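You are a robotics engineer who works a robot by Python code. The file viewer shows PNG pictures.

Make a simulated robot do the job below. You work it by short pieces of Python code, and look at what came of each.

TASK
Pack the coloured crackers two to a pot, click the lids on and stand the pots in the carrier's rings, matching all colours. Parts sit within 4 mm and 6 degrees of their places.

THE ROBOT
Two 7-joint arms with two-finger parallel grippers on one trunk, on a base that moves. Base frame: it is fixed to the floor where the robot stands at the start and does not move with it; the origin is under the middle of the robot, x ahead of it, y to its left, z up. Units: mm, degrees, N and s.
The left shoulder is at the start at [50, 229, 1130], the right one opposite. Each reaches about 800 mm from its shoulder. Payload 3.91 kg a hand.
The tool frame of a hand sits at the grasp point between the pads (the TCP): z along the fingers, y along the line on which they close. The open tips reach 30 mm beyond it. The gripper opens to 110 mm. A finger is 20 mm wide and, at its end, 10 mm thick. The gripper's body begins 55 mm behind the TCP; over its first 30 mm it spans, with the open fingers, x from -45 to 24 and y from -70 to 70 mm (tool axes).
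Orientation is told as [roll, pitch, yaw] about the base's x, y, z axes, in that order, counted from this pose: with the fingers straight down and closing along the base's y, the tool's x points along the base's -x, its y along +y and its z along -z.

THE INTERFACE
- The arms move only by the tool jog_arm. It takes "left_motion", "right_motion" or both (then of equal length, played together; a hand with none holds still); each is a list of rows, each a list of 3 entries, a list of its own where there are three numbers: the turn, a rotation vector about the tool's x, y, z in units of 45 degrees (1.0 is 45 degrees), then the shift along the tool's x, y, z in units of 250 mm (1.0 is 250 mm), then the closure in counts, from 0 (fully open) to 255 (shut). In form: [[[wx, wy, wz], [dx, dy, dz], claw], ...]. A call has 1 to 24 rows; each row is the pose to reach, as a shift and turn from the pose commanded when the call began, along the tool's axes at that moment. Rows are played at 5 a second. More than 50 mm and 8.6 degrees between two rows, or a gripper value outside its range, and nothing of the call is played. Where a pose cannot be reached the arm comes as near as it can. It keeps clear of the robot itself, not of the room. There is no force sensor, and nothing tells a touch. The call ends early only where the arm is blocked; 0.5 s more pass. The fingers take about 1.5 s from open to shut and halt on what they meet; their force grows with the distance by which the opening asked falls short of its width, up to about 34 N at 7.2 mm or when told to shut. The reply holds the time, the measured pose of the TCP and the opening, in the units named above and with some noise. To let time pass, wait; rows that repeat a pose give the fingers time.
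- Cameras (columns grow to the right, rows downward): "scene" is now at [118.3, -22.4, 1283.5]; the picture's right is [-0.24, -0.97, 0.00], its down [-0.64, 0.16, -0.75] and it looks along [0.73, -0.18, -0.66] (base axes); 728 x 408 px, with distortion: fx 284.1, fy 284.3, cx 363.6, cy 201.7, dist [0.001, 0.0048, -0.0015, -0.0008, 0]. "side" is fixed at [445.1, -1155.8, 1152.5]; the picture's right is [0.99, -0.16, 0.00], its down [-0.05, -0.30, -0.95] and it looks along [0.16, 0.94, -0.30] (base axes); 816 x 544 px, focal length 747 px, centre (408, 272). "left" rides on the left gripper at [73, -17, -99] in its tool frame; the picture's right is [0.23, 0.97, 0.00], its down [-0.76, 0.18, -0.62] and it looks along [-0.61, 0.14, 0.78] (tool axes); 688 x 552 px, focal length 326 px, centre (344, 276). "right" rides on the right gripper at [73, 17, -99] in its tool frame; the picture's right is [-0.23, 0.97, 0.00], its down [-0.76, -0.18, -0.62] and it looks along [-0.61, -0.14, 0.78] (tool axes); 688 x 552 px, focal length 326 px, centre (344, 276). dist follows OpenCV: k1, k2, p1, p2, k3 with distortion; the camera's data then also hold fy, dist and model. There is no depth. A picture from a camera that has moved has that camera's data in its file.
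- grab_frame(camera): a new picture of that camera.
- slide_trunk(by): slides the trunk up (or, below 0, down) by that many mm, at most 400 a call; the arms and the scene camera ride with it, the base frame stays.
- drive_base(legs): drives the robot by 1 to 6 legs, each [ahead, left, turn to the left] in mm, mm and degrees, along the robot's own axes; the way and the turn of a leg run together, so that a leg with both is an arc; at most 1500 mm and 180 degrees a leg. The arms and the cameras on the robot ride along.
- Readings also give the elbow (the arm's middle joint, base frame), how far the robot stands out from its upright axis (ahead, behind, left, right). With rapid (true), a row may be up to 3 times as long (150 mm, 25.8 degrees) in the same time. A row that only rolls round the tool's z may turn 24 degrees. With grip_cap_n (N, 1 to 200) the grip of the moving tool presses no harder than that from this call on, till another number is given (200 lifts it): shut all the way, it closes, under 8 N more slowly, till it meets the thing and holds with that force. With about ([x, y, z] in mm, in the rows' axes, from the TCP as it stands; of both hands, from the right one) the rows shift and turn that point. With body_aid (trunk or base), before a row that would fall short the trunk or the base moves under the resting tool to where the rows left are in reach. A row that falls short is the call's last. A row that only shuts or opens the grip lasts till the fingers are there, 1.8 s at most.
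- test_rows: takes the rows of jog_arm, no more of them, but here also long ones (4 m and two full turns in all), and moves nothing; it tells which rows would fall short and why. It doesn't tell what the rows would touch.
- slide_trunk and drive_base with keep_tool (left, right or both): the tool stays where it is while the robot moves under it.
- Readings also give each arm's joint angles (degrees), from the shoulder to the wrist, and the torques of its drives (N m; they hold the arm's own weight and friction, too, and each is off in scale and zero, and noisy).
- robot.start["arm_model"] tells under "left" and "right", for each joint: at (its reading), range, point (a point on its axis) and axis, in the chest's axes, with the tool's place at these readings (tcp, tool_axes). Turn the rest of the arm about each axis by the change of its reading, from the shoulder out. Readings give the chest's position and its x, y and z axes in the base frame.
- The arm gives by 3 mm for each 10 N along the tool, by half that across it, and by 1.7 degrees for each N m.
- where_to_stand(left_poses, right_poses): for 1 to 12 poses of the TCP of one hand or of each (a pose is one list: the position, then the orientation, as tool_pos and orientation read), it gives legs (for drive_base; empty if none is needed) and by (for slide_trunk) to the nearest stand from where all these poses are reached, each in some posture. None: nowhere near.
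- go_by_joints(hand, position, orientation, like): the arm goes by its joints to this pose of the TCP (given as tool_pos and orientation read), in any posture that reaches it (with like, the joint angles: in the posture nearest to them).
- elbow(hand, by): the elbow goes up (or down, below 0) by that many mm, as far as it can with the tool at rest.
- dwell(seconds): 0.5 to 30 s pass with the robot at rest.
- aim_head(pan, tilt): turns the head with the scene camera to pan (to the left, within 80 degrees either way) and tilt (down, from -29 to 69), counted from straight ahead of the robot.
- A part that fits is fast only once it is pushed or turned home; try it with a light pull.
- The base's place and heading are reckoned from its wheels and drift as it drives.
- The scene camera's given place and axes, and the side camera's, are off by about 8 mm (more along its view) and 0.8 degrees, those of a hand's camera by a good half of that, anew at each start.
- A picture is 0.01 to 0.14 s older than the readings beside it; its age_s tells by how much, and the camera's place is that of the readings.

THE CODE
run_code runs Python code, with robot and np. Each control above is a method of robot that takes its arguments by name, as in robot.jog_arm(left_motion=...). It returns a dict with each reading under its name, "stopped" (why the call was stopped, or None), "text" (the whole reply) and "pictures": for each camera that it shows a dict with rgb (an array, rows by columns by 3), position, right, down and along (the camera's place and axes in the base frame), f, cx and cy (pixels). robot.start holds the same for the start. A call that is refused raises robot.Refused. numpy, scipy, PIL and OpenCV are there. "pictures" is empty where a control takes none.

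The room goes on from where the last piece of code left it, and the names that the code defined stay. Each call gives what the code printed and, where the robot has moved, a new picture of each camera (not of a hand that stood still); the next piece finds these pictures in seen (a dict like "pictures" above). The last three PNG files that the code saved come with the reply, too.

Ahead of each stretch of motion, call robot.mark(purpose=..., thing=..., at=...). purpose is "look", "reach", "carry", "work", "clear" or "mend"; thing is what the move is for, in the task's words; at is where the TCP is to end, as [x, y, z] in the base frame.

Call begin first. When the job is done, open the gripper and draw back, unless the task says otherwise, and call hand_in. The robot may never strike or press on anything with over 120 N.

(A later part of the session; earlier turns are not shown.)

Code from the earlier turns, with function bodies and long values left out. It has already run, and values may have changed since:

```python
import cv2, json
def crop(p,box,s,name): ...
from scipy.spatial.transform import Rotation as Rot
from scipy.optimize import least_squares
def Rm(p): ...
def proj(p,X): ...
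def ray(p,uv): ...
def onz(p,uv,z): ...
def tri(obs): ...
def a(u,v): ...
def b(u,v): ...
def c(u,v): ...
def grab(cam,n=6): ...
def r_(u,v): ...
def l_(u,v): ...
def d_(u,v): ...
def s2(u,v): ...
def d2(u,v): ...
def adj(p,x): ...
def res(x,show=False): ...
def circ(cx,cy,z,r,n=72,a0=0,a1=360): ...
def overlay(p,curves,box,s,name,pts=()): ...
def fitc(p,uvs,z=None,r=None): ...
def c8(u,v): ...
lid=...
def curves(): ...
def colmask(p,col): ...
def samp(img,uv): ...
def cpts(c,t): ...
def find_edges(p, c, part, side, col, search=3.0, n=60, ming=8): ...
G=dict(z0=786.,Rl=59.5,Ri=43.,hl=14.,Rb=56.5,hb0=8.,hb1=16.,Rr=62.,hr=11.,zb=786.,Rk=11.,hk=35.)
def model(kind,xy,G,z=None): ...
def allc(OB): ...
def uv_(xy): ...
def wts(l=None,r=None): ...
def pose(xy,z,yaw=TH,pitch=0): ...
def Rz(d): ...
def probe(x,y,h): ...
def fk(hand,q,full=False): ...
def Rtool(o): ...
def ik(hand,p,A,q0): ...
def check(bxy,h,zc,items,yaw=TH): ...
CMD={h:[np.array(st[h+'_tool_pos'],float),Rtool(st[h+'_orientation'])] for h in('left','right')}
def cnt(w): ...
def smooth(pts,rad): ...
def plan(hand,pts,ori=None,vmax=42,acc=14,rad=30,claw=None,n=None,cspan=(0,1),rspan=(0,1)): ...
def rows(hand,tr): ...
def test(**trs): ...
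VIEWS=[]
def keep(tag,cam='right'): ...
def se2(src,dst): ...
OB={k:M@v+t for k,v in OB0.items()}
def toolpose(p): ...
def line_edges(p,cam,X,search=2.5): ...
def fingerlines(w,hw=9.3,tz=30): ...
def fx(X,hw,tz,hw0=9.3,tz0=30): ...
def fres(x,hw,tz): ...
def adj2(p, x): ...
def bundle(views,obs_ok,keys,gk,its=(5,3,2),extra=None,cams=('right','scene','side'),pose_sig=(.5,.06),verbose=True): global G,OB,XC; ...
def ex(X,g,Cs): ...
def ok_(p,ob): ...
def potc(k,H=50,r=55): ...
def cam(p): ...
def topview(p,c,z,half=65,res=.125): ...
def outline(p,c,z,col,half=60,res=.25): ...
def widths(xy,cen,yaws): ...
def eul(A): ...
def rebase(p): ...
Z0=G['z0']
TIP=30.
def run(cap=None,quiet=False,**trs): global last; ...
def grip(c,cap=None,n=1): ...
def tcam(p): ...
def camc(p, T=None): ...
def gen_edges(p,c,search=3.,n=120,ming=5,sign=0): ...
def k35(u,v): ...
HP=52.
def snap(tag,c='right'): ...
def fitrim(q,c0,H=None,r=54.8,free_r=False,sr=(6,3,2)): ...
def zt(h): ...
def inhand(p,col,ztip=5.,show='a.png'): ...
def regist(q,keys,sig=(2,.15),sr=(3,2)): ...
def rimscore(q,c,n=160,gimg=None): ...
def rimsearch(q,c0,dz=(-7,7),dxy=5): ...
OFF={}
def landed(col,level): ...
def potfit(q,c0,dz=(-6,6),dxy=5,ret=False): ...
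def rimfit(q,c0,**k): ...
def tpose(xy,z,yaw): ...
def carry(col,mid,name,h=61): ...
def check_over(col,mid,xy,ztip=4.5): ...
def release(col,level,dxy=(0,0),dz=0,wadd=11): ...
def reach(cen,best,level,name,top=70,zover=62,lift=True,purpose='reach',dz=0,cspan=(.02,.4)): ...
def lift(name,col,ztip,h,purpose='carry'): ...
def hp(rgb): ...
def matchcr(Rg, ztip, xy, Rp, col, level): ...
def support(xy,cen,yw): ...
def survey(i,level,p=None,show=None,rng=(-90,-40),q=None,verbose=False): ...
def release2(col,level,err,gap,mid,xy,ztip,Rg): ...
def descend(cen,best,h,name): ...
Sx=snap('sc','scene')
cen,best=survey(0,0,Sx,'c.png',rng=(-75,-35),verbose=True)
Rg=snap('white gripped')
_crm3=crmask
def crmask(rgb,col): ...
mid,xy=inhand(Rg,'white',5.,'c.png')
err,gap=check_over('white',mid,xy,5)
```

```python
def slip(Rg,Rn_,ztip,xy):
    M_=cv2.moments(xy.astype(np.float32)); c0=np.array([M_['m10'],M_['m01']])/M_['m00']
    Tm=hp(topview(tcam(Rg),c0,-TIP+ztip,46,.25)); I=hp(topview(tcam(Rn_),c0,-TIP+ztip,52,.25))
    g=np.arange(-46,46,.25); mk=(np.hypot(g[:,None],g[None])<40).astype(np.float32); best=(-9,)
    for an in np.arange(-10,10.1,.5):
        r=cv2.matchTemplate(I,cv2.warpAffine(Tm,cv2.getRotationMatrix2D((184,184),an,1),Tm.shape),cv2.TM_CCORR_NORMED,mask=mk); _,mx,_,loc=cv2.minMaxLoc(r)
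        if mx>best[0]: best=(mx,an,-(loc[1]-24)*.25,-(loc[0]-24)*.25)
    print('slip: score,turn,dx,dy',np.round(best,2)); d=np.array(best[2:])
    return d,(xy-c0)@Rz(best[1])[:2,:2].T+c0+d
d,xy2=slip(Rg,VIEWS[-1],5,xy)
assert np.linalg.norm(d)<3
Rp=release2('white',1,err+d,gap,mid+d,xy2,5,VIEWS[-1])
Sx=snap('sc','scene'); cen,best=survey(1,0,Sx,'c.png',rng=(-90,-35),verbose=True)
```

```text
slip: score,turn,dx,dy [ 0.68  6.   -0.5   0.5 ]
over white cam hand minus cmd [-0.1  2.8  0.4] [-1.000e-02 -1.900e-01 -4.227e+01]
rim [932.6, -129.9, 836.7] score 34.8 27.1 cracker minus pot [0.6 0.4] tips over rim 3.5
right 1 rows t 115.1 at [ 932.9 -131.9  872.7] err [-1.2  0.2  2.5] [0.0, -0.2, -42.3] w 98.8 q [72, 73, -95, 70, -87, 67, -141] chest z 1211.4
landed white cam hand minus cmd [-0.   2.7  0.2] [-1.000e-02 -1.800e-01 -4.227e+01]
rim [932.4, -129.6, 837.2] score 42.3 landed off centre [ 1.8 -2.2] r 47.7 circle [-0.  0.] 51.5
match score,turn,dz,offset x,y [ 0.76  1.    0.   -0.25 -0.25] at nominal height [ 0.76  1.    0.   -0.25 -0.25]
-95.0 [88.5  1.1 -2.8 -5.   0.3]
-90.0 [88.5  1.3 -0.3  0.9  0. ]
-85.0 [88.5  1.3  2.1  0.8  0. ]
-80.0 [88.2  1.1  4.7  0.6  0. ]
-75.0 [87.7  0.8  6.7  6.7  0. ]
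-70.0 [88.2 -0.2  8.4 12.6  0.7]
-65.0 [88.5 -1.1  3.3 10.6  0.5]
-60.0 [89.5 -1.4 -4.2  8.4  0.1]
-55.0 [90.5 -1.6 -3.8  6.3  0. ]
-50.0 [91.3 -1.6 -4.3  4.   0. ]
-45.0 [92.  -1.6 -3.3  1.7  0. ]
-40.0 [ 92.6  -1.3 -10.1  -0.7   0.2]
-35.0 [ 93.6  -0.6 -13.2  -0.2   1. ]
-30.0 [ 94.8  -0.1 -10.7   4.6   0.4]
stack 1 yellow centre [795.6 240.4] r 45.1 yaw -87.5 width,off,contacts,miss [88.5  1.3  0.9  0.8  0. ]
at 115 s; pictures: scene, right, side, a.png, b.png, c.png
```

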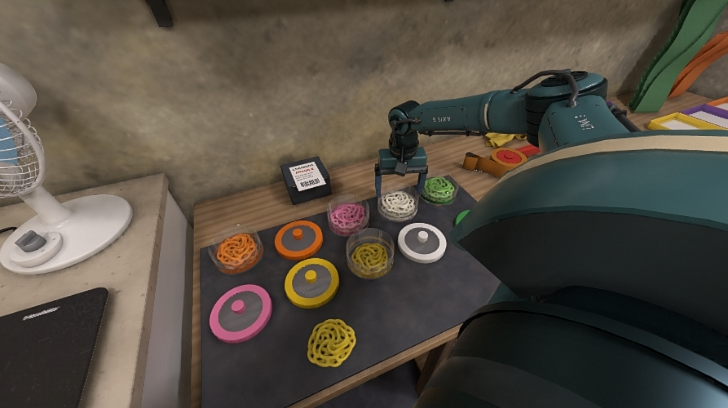

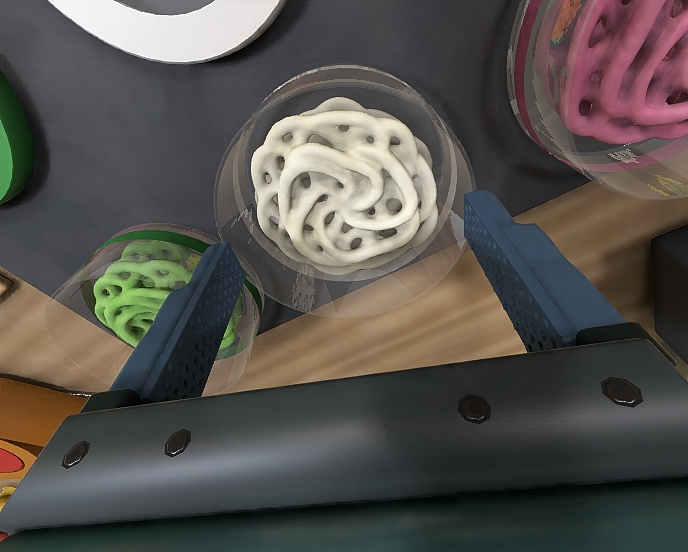

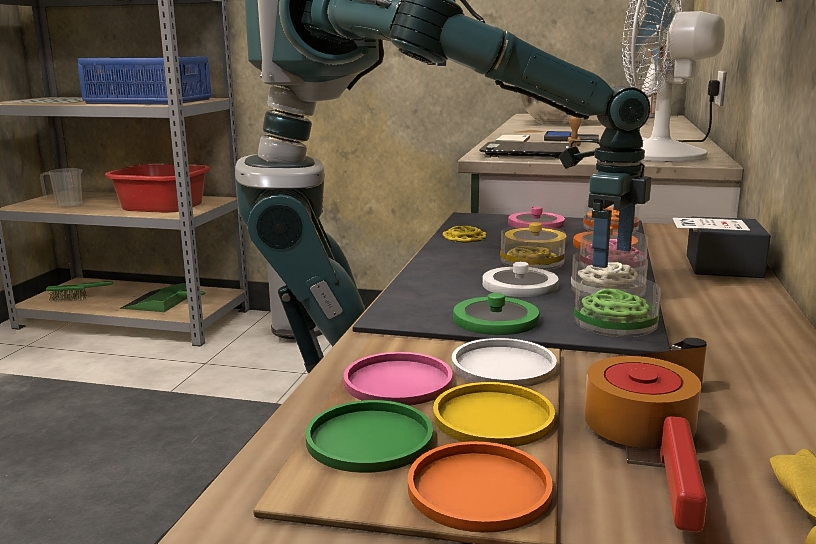

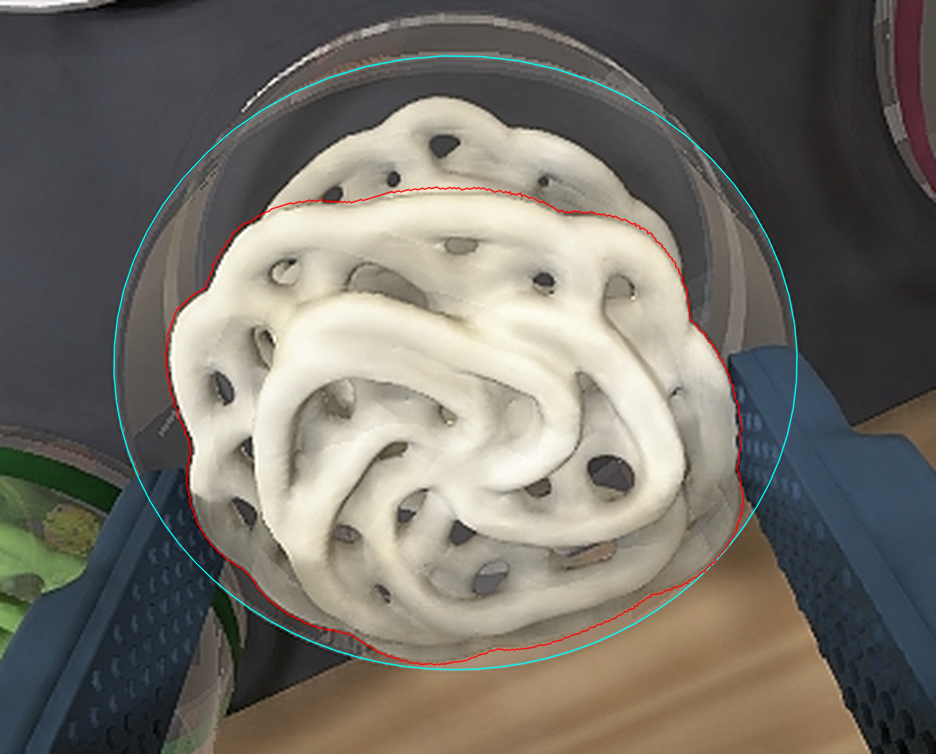

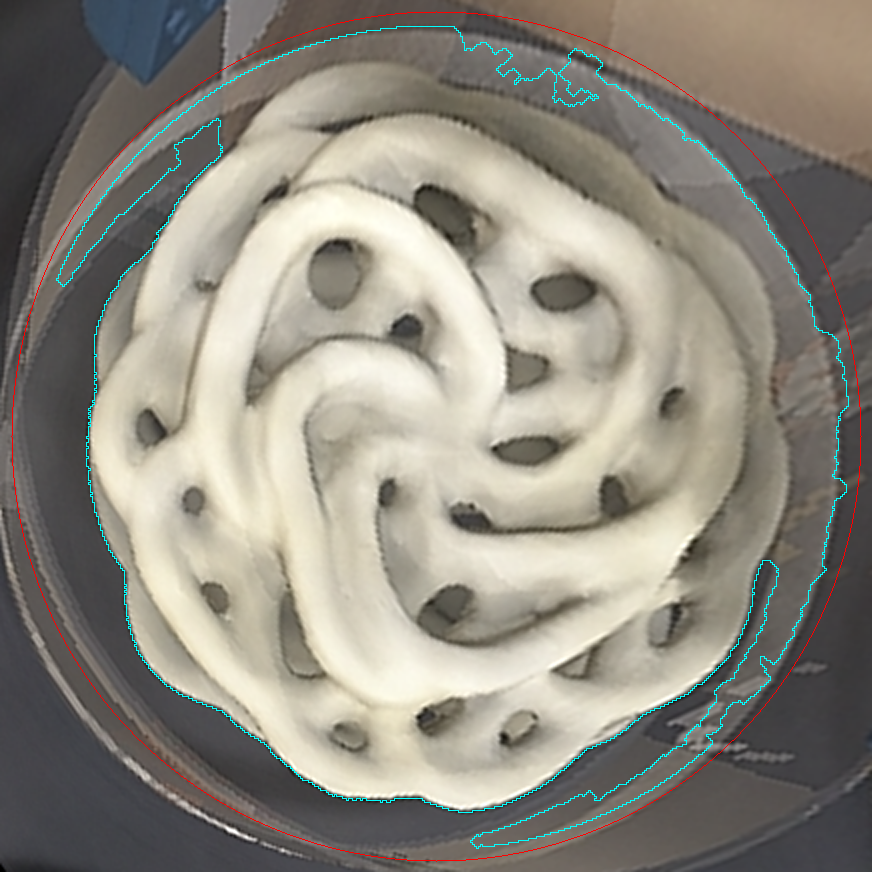

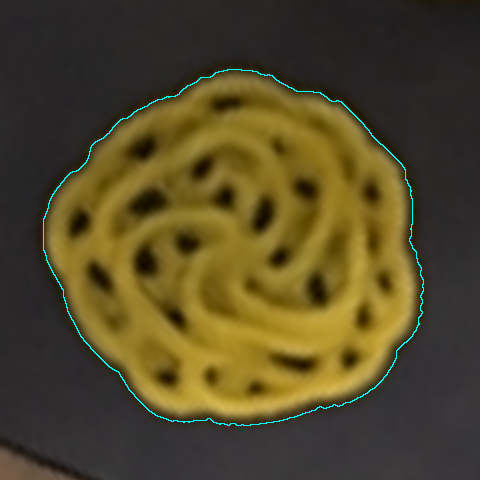

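```python
reach(cen-[.3,1.5],best,0,'yellow cracker',top=72,zover=64,dz=.6)
Rg=snap('yellow gripped'); mid,xy=inhand(Rg,'yellow',5.,'c.png'); print(np.round(support(xy,np.zeros(2),best[0]),1))
```

```text
right 15 rows t 119.8 at [795.2 237.8 819.1] err [-1.3 -1.1  2.2] [0.0, -0.1, -87.3] w 83.4 q [63, 52, -104, 125, -125, 72, -12] chest z 1208.1
yellow gripped cam hand minus cmd [1.2 1.3 0.7] [  0.    -0.28 -87.32]
in hand: centroid [-1.6  0.5] r 43.8 circle -5.0 1.8 48.2 max r from mid 48.6
[84.8 -0.4  0.1 -1.9  0. ]
at 120 s; pictures: scene, right, side, c.png
```

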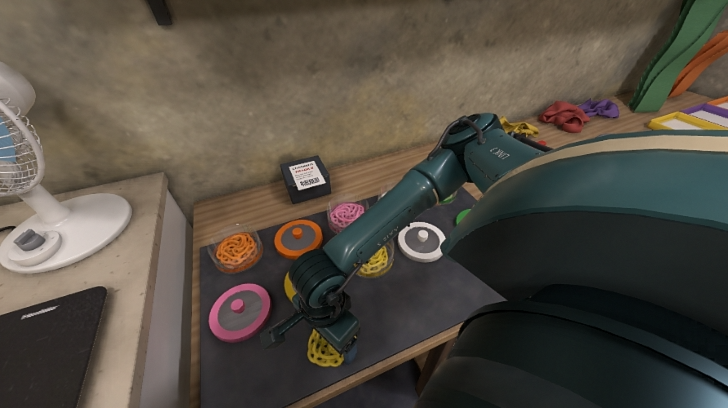

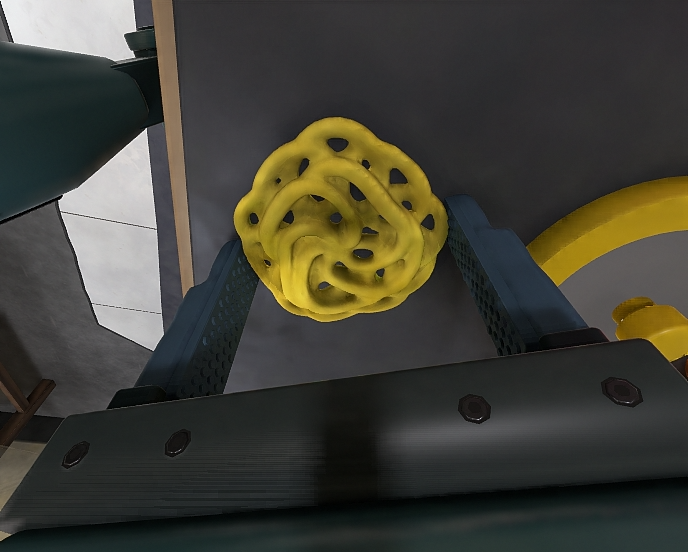

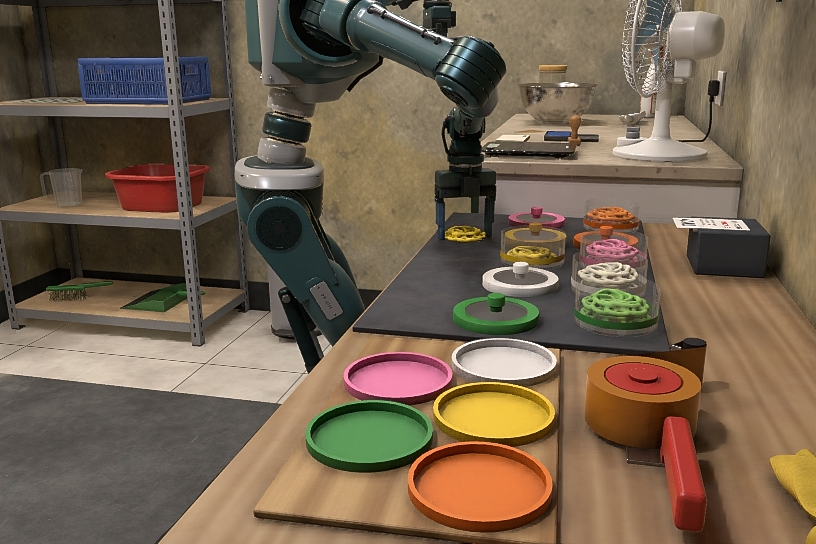

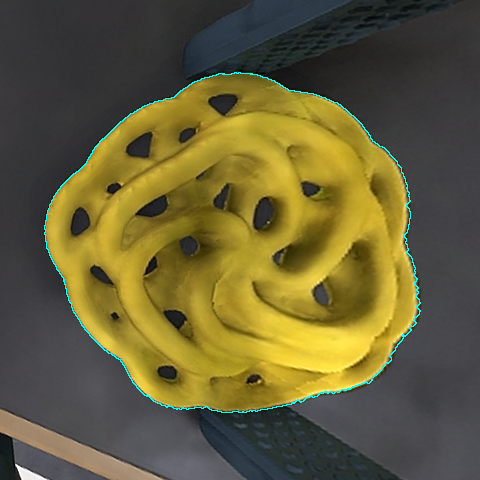

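```python
OB['pot','yellow']=np.array([871.5,51.2])
carry('yellow',mid,'yellow cracker'); err,gap=check_over('yellow',mid,xy,5)
d,xy2=slip(Rg,VIEWS[-1],5,xy)
```

```text
right 10 rows t 122.2 at [873.5  48.9 876.9] err [ 0.3 -0.   0.3] [0.1, 0.0, -87.3] w 83.4 q [71, 77, -96, 110, -103, 69, -56] chest z 1212.5
over yellow cam hand minus cmd [ 1.8  1.1 -0. ] [  0.18  -0.19 -87.45]
rim [870.1, 49.9, 838.2] score 27.4 23.9 cracker minus pot [ 0.9 -0.2] tips over rim 8.4
slip: score,turn,dx,dy [0.67 0.5  0.   0.25]
at 122 s; pictures: scene, right, side, a.png
```

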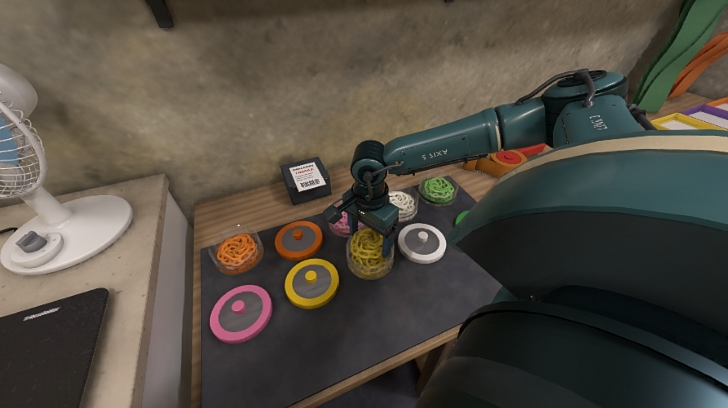

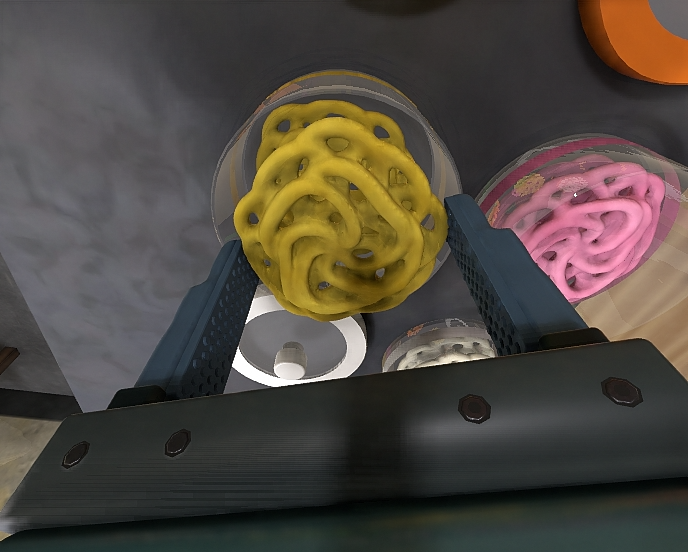

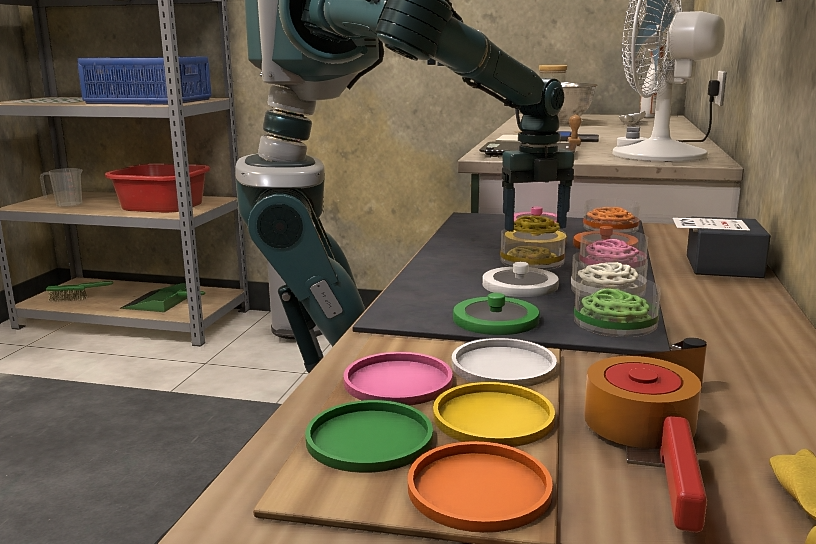

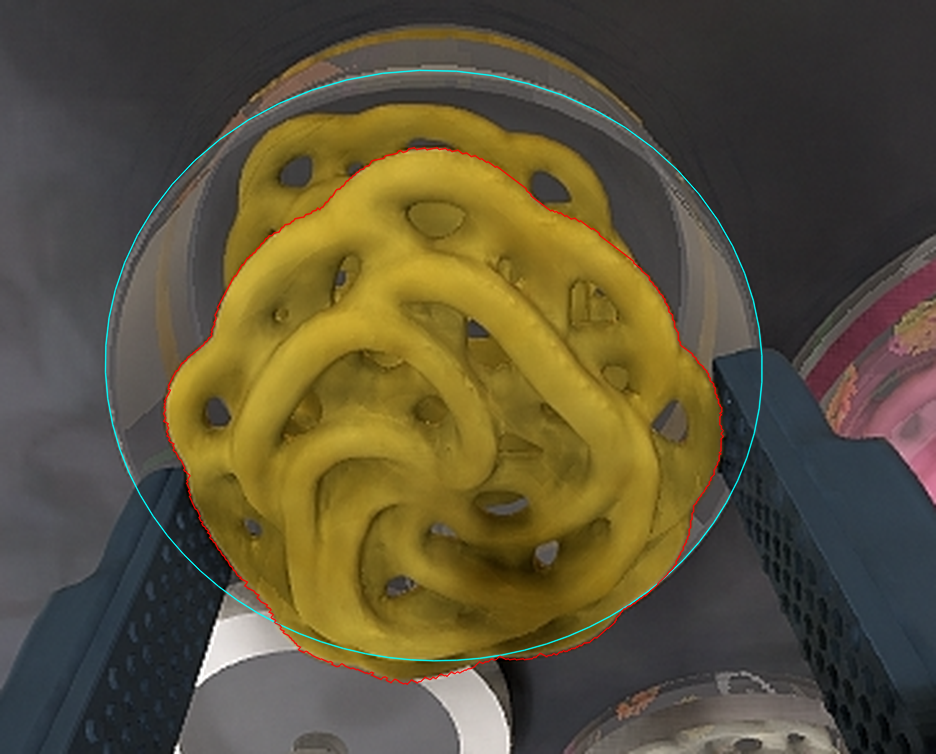

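```python
Rp=release2('yellow',1,err,gap,mid,xy,5,Rg)
Dx=snap('s','side'); crop(Dx,(440,195,680,345),6.5,'c.png')
```

```text
over yellow cam hand minus cmd [0.2 2.3 0.6] [  0.15  -0.18 -87.35]
rim [870.7, 49.9, 837.7] score 27.9 23.3 cracker minus pot [-0.6  0. ] tips over rim 3.4
right 1 rows t 123.5 at [871.8  50.2 870.7] err [-0.5  1.1 -0.5] [0.3, -0.2, -87.3] w 94.4 q [70, 77, -96, 110, -104, 68, -56] chest z 1212.5
landed yellow cam hand minus cmd [0.2 2.3 0.5] [  0.15  -0.19 -87.35]
rim [870.9, 49.8, 837.6] score 35.9 landed off centre [-1.2  0.5] r 45.2 circle [-4.  1.] 48.5
match score,turn,dz,offset x,y [0.77 1.   0.   0.   0.25] at nominal height [0.77 1.   0.   0.   0.25]
at 124 s; pictures: scene, right, side, a.png, b.png, c.png
```

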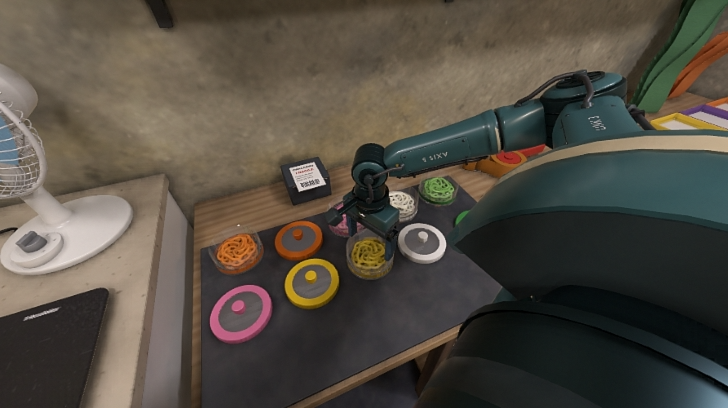

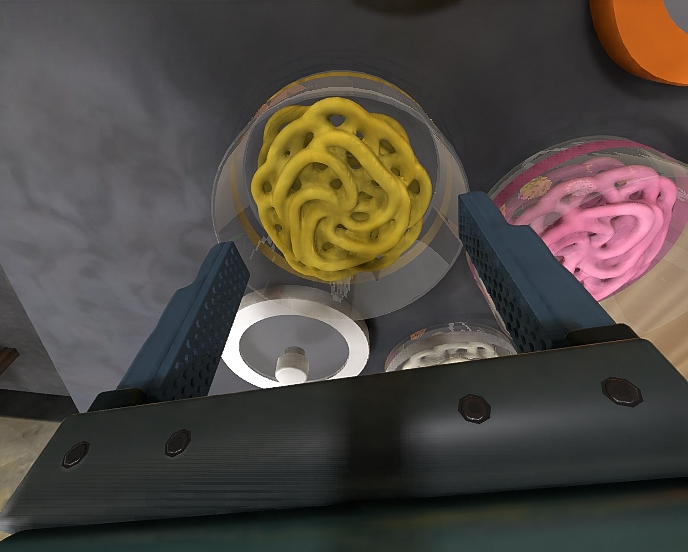

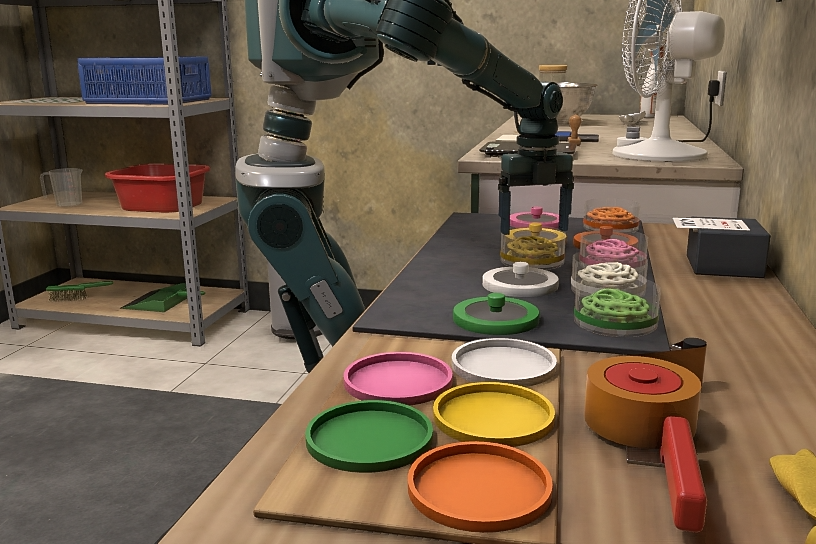

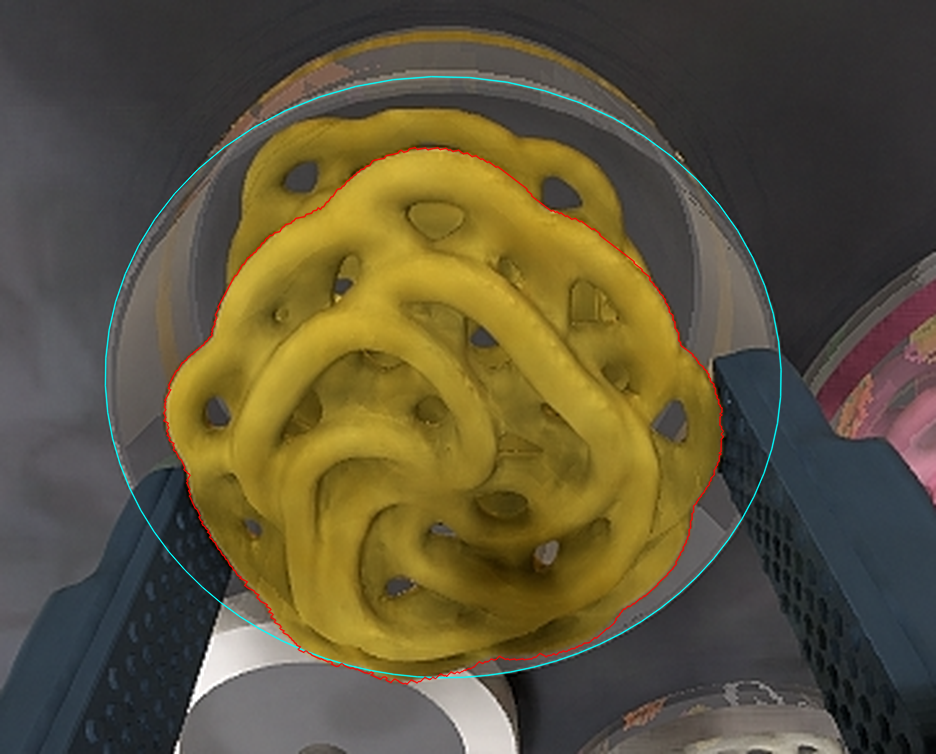

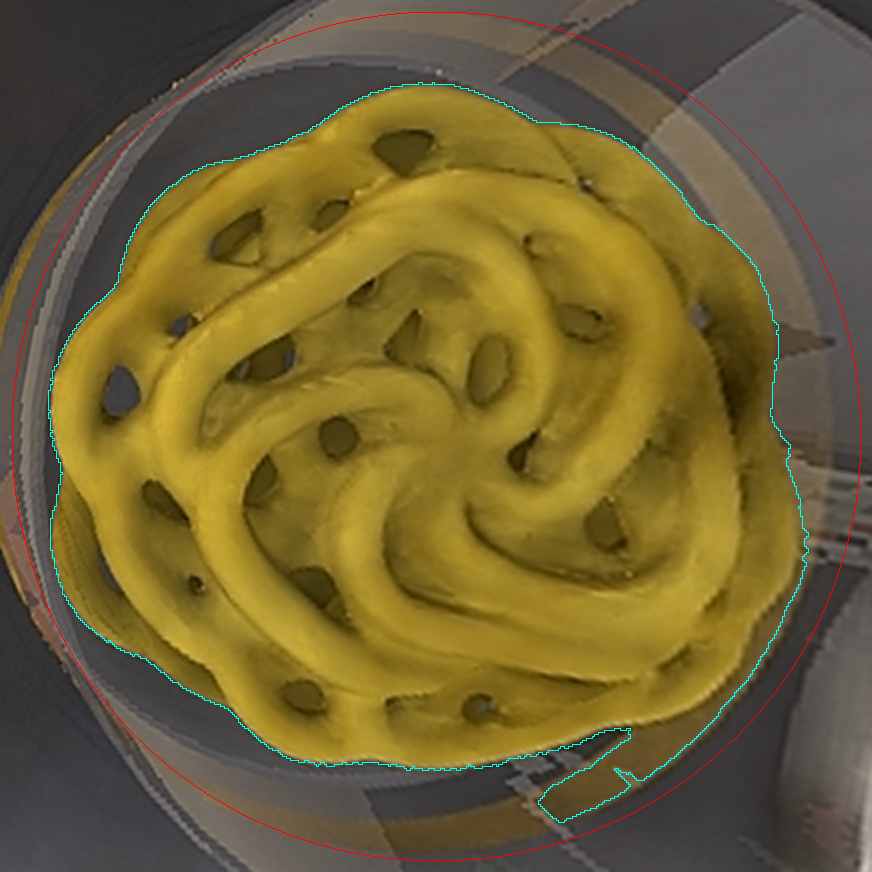

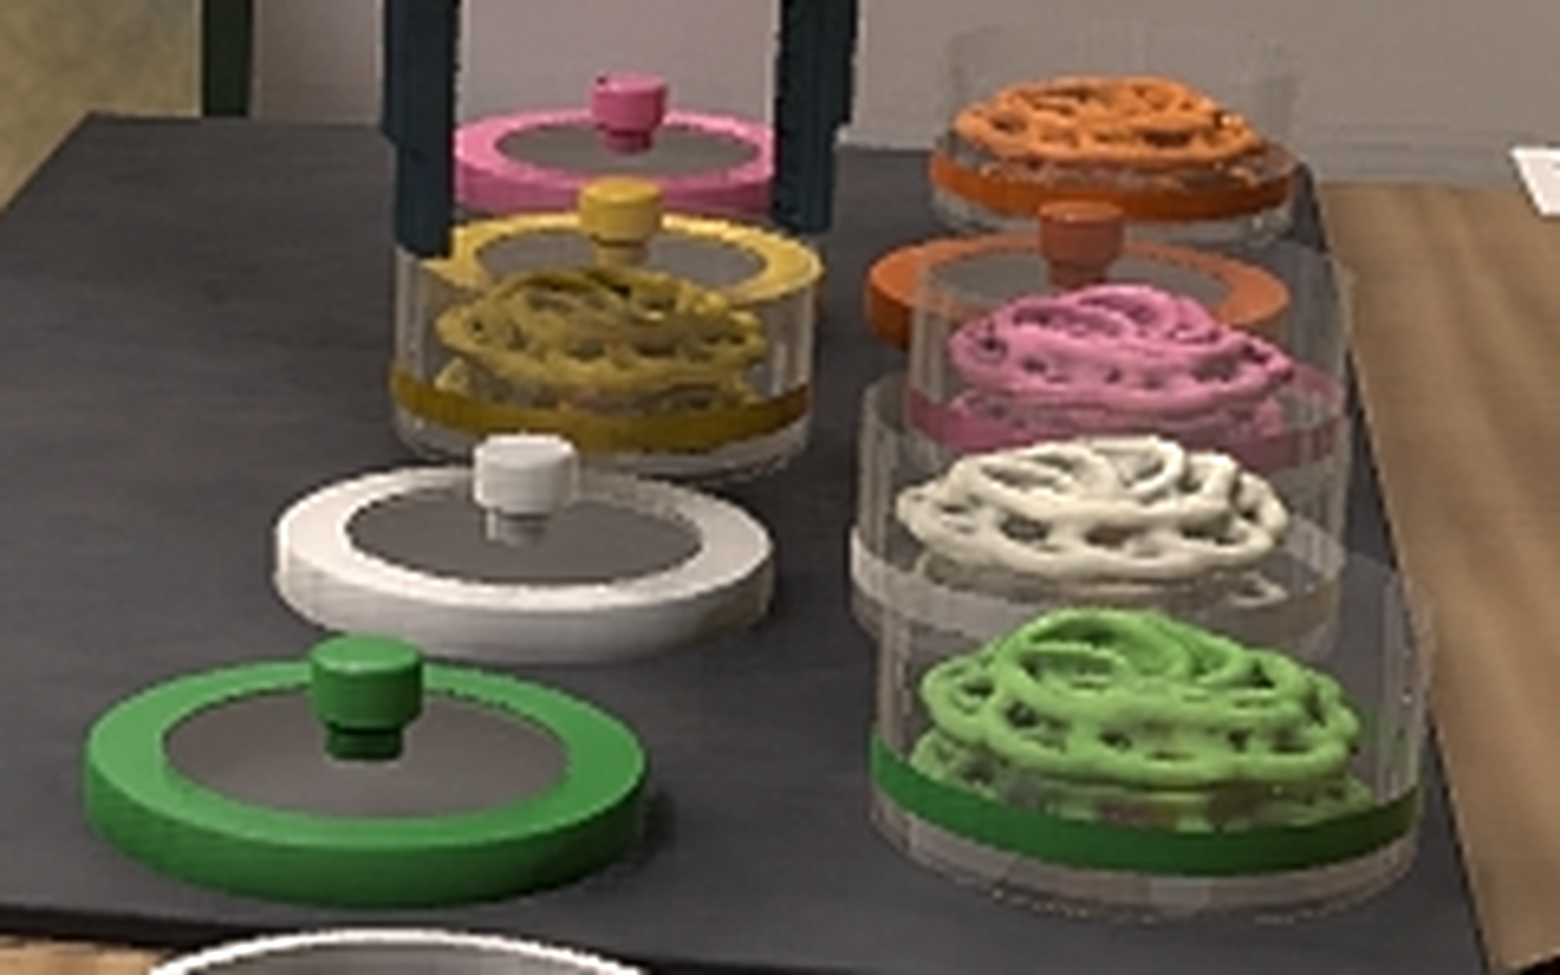

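```python
LANDED={}
for p in VIEWS:
    if p['tag'].startswith('landed '): LANDED[p['tag'][7:]]=p
print({k:OB['lid',k].round(1) for k in lid})
def reach_knob(xy,h,name,top,yaw=-65,zover=None,purpose='reach',cspan=(.15,.6),first=None):
    p=CMD['right'][0]; tgt=np.r_[xy,zt(h)]
    tr=plan('right',[np.r_[p[:2],zt(top)],np.r_[tgt[:2],zt(zover or top)],tgt],ori=[0,0,yaw],rad=[10,24],vmax=44,acc=10,claw=cnt(42),cspan=cspan,rspan=(.1,.8))
    tt=test(right=tr)['text']
    if not tt.startswith('every'): raise RuntimeError(tt)
    robot.mark(purpose=purpose,thing=name,at=tgt.tolist())
    return run(cap=200,right=tr)
def lidfit(q,col,c0,sr=(8,4,2),tilt=False):
    # c0: centre of the lid's top face; returns centre and tilt
    x=np.r_[c0,0,0]
    def P_(x,X): return Rot.from_rotvec(np.radians([x[3],x[4],0])).apply(X-x0[:3])+x[:3]
    for s_ in sr:
        x0=x.copy(); E=[]
        qq=dict(q); Mr=Rot.from_rotvec(np.radians([x[3],x[4],0])).as_matrix()
        qq['position']=Mr.T@(q['position']-x[:3])+x[:3]; qq['right'],qq['down'],qq['along']=Rm(q)@Mr
        for cc,part,side in [((*x[:3],G['Rl']),'far','in'),((x[0],x[1],x[2]-G['hl'],G['Rl']),'near','in'),((*x[:3],G['Ri']),'all','out')]:
            t_,uv,nr=find_edges(qq,cc,part,side,col,s_,n=50)
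            if len(t_)>3: E.append((cpts(cc,t_),uv,nr))
        X,uv,nr=[np.concatenate([e[i] for e in E]) for i in range(3)]
        oo=least_squares(lambda x:np.r_[((proj(q,P_(x,X))-uv)*nr).sum(1)/.6,x[3:]/(3 if tilt else .02)],x,loss='cauchy'); x=oo.x
    return x,len(X),(np.abs(oo.fun)<1).sum()
def lidcurves(x):
    Mr=Rot.from_rotvec(np.radians([x[3],x[4],0]))
    return [Mr.apply(circ(0,0,z,r))+x[:3] for z,r in((0,G['Rl']),(-G['hl'],G['Rl']),(0,G['Ri']),(22,10.7))]
reach_knob(OB['lid','yellow']-[.5,1.5],18,'yellow lid',68,yaw=-70,zover=62,cspan=(.1,.5))
Rk=snap('at yellow knob'); q=camc(Rk)
x,n,ni=lidfit(q,'yellow',np.r_[OB['lid','yellow']-[.5,1.5],Z0+G['hl']-1]); print(x.round(1),n,ni,'knob minus tcp',(x[:2]-CMD['right'][0][:2]).round(1),'tips over lid',(CMD['right'][0][2]-TIP-x[2]).round(1))
overlay(q,lidcurves(x),(170,50,530,370),3.5,'a.png')
```

```text
{'green': array([ 732.2, -212.9]), 'white': array([811.5, -71.8]), 'yellow': array([921.7, 184.6]), 'orange': array([1040.7,  130.9]), 'pink': array([971.8, 325.9])}
right 8 rows t 125.6 at [921.5 184.  837. ] err [0.3 0.9 2.4] [0.1, -0.3, -69.9] w 41.7 q [71, 52, -100, 103, -108, 69, -54] chest z 1209.9
at yellow knob cam hand minus cmd [2.  1.1 1.1] [-1.000e-02 -2.600e-01 -6.988e+01]
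[921.4 182.8 798.2   0.    0. ] 137 107 knob minus tcp [ 0.2 -0.3] tips over lid 6.5
at 126 s; pictures: scene, right, side, a.png
```

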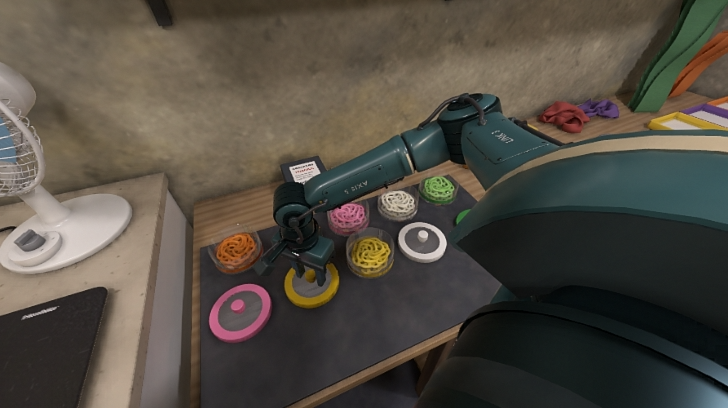

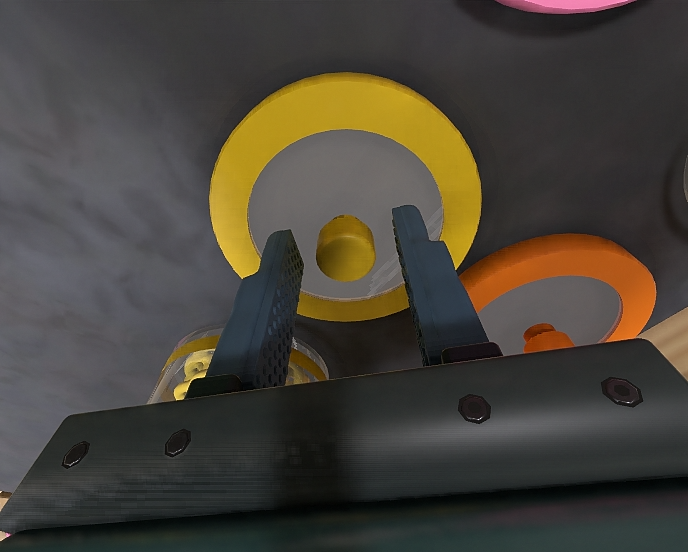

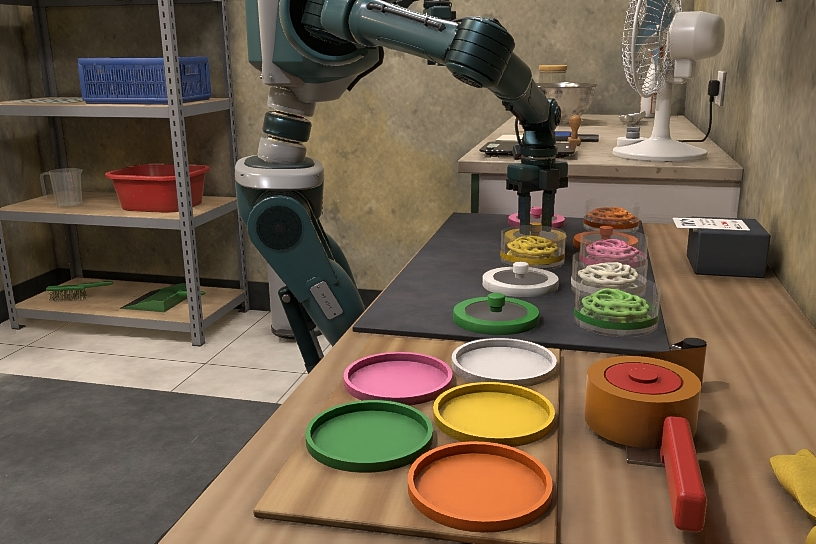

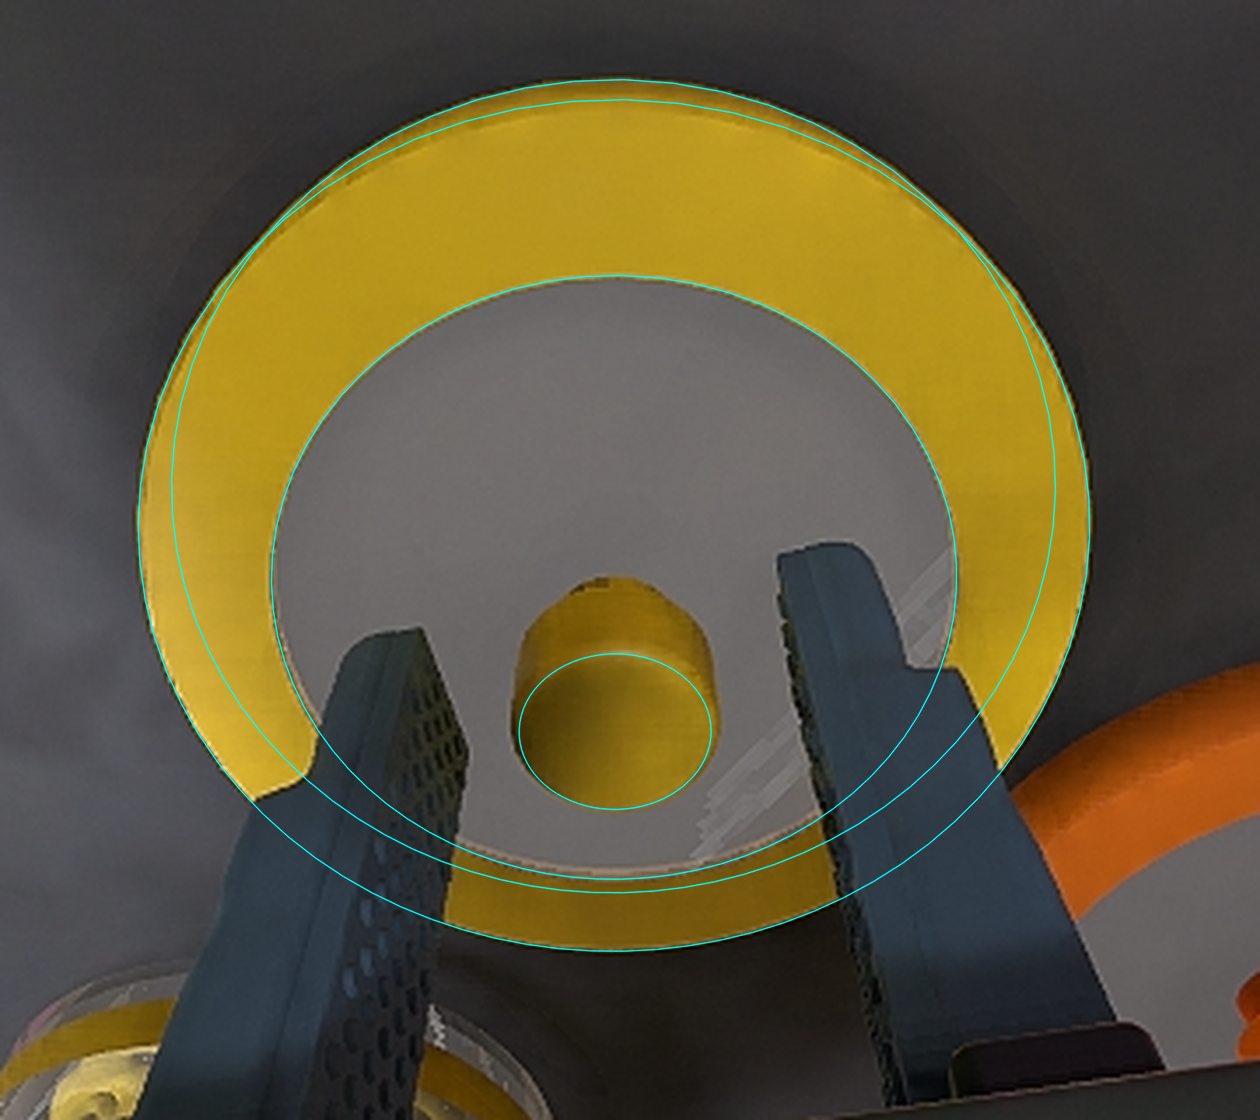

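```python
def grip_knob(x,col):
    p,A=CMD['right']; tgt=np.r_[x[:2],x[2]+2+TIP]
    tr=plan('right',[tgt],vmax=6,acc=4); tr+=[(tgt,A,255)]
    run(cap=200,right=tr)
    return lid_in_hand(col,'lid gripped')
def lid_in_hand(col,tag,x0=None):
    Rk=snap(tag); q=tcam(Rk)
    x,n,ni=lidfit(q,col,np.r_[0,0,-TIP-2] if x0 is None else x0[:3],sr=(6,3,2),tilt=True); print('lid in hand',x.round(2),n,ni)
    return x,Rk
xl,Rk=grip_knob(x,'yellow')
overlay(tcam(Rk),lidcurves(xl),(170,50,530,370),3,'a.png')
```

```text
right 3 rows t 127.0 at [919.5 184.4 832.5] err [-1.9  1.6  2.3] [0.1, -0.2, -69.9] w 22.4 q [71, 52, -100, 102, -108, 69, -54] chest z 1209.9
lid gripped cam hand minus cmd [0.6 2.5 0.8] [ 4.000e-02 -2.200e-01 -6.987e+01]
lid in hand [-1.000e-02 -2.200e-01 -3.129e+01  6.700e-01  1.200e-01] 139 121
at 127 s; pictures: scene, right, side, a.png
```

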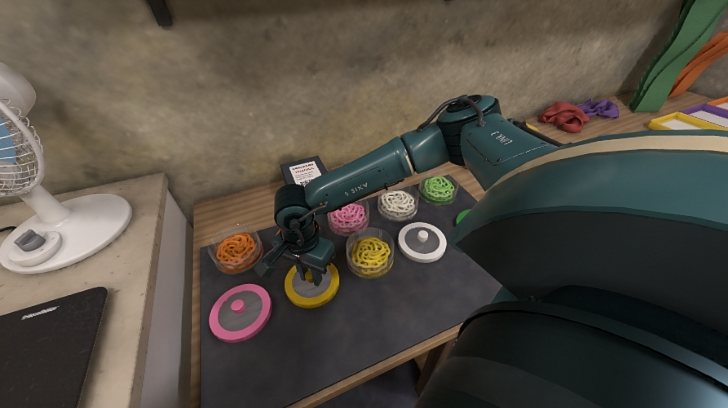

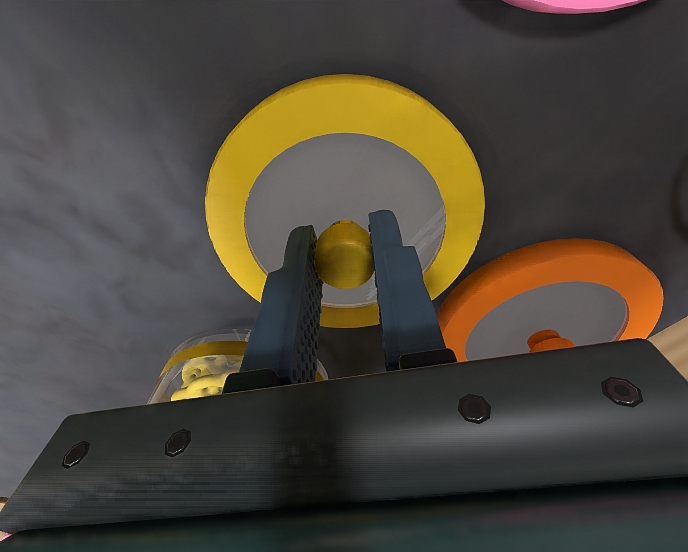

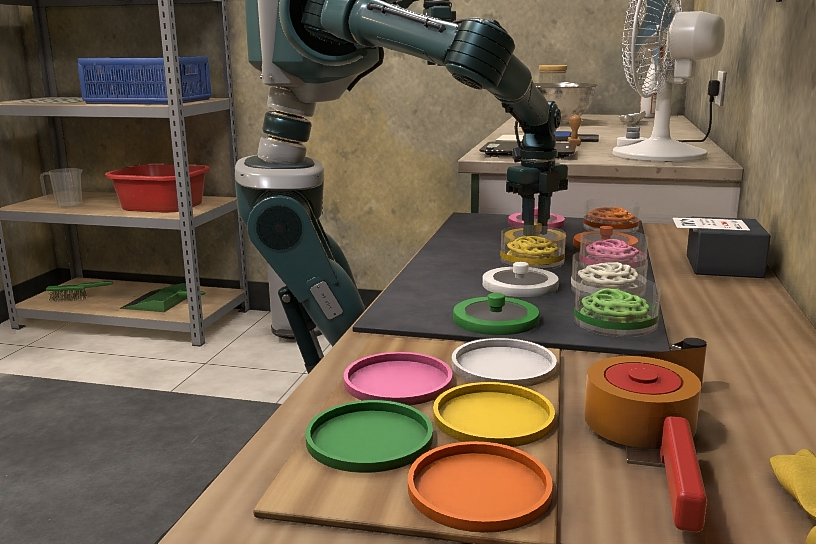

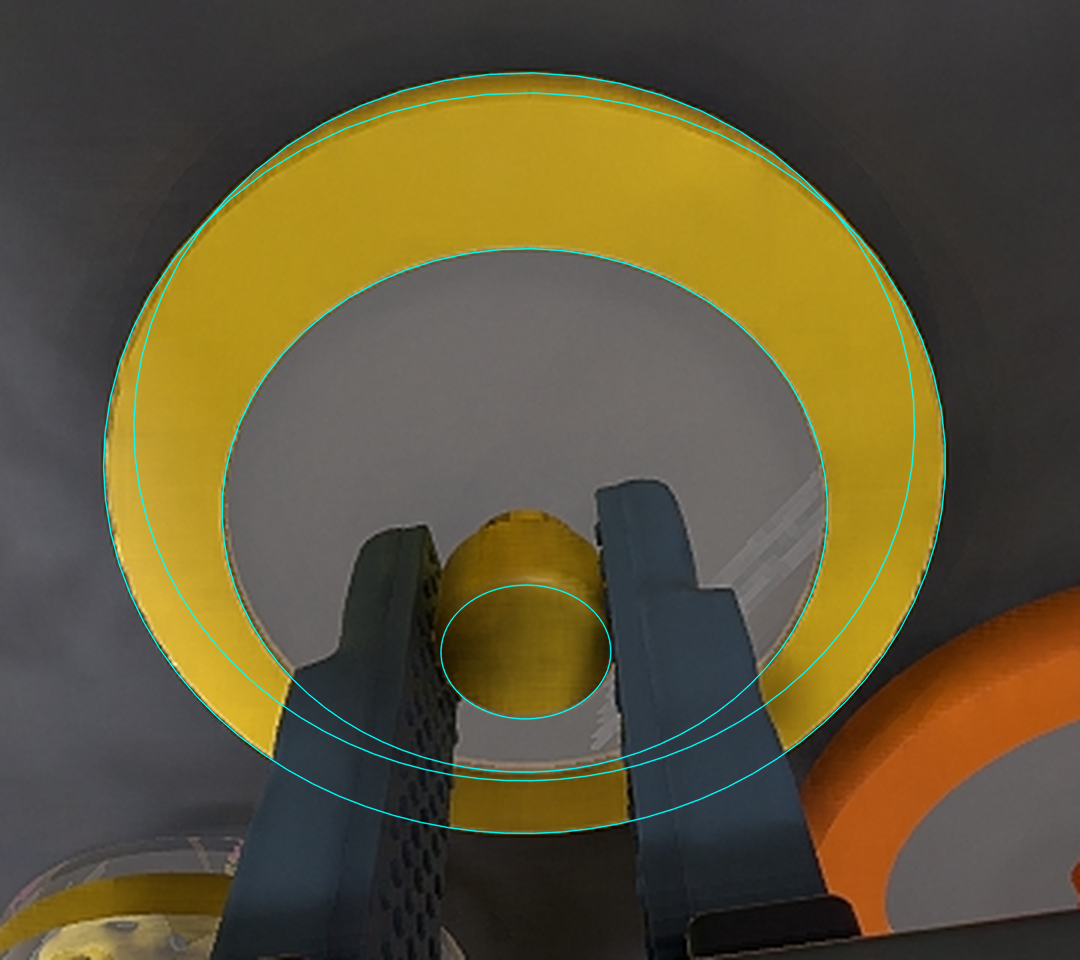

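```python
def carry_lid(col,xl,top,gap=10):
    p=CMD['right'][0]; off=OFF[col]; zb=-xl[2]+G['hl']
    tgt=np.r_[OB['pot',col]+off[:2]-xl[:2],Z0+HP+off[2]+gap+zb]
    tr=plan('right',[np.r_[p[:2],Z0+top+zb],np.r_[tgt[:2],Z0+top+zb],tgt],rad=[16,14],vmax=40,acc=9)
    tt=test(right=tr)['text']
    if not tt.startswith('every'): raise RuntimeError(tt)
    robot.mark(purpose='carry',thing=col+' lid',at=(tgt-[0,0,gap+10]).tolist()); run(right=tr)
print(OFF)
carry_lid('yellow',xl,72)
xl,Rk=lid_in_hand('yellow','lid over pot',xl); q=camc(Rk); c0=OB['pot','yellow']+OFF['yellow'][:2]; zr=Z0+HP+OFF['yellow'][2]
overlay(q,[(circ(*c0,zr-HP+h,r),(255,0,0)) for h,r in((0,54.8),(G['hb0'],G['Rb']),(G['hb1'],G['Rb']),(HP,54.8))],(170,40,530,360),4,'a.png')
crop(Rk,(170,40,530,360),4,'b.png')
```

```text
{'pink': array([-1.03954433, -3.23062007, -2.64785929]), 'white': array([ 0.        , -2.5       , -1.42598036]), 'orange': array([ 0.75359765, -0.8486259 , -1.46152714]), 'green': array([-0.46743872, -2.31833968, -1.64991712]), 'yellow': array([-0.61983668, -1.44168525, -0.98141513])}
right 9 rows t 129.2 at [869.6  48.8 894.1] err [-1.3 -1.2  1.8] [0.3, -0.2, -69.9] w 22.4 q [74, 79, -96, 113, -102, 71, -73] chest z 1209.9
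lid over pot cam hand minus cmd [1.  1.  1.4] [  0.15  -0.22 -69.88]
lid in hand [ 3.000e-02 -2.400e-01 -3.175e+01  6.200e-01 -6.000e-02] 137 101
at 129 s; pictures: scene, right, side, a.png, b.png
```

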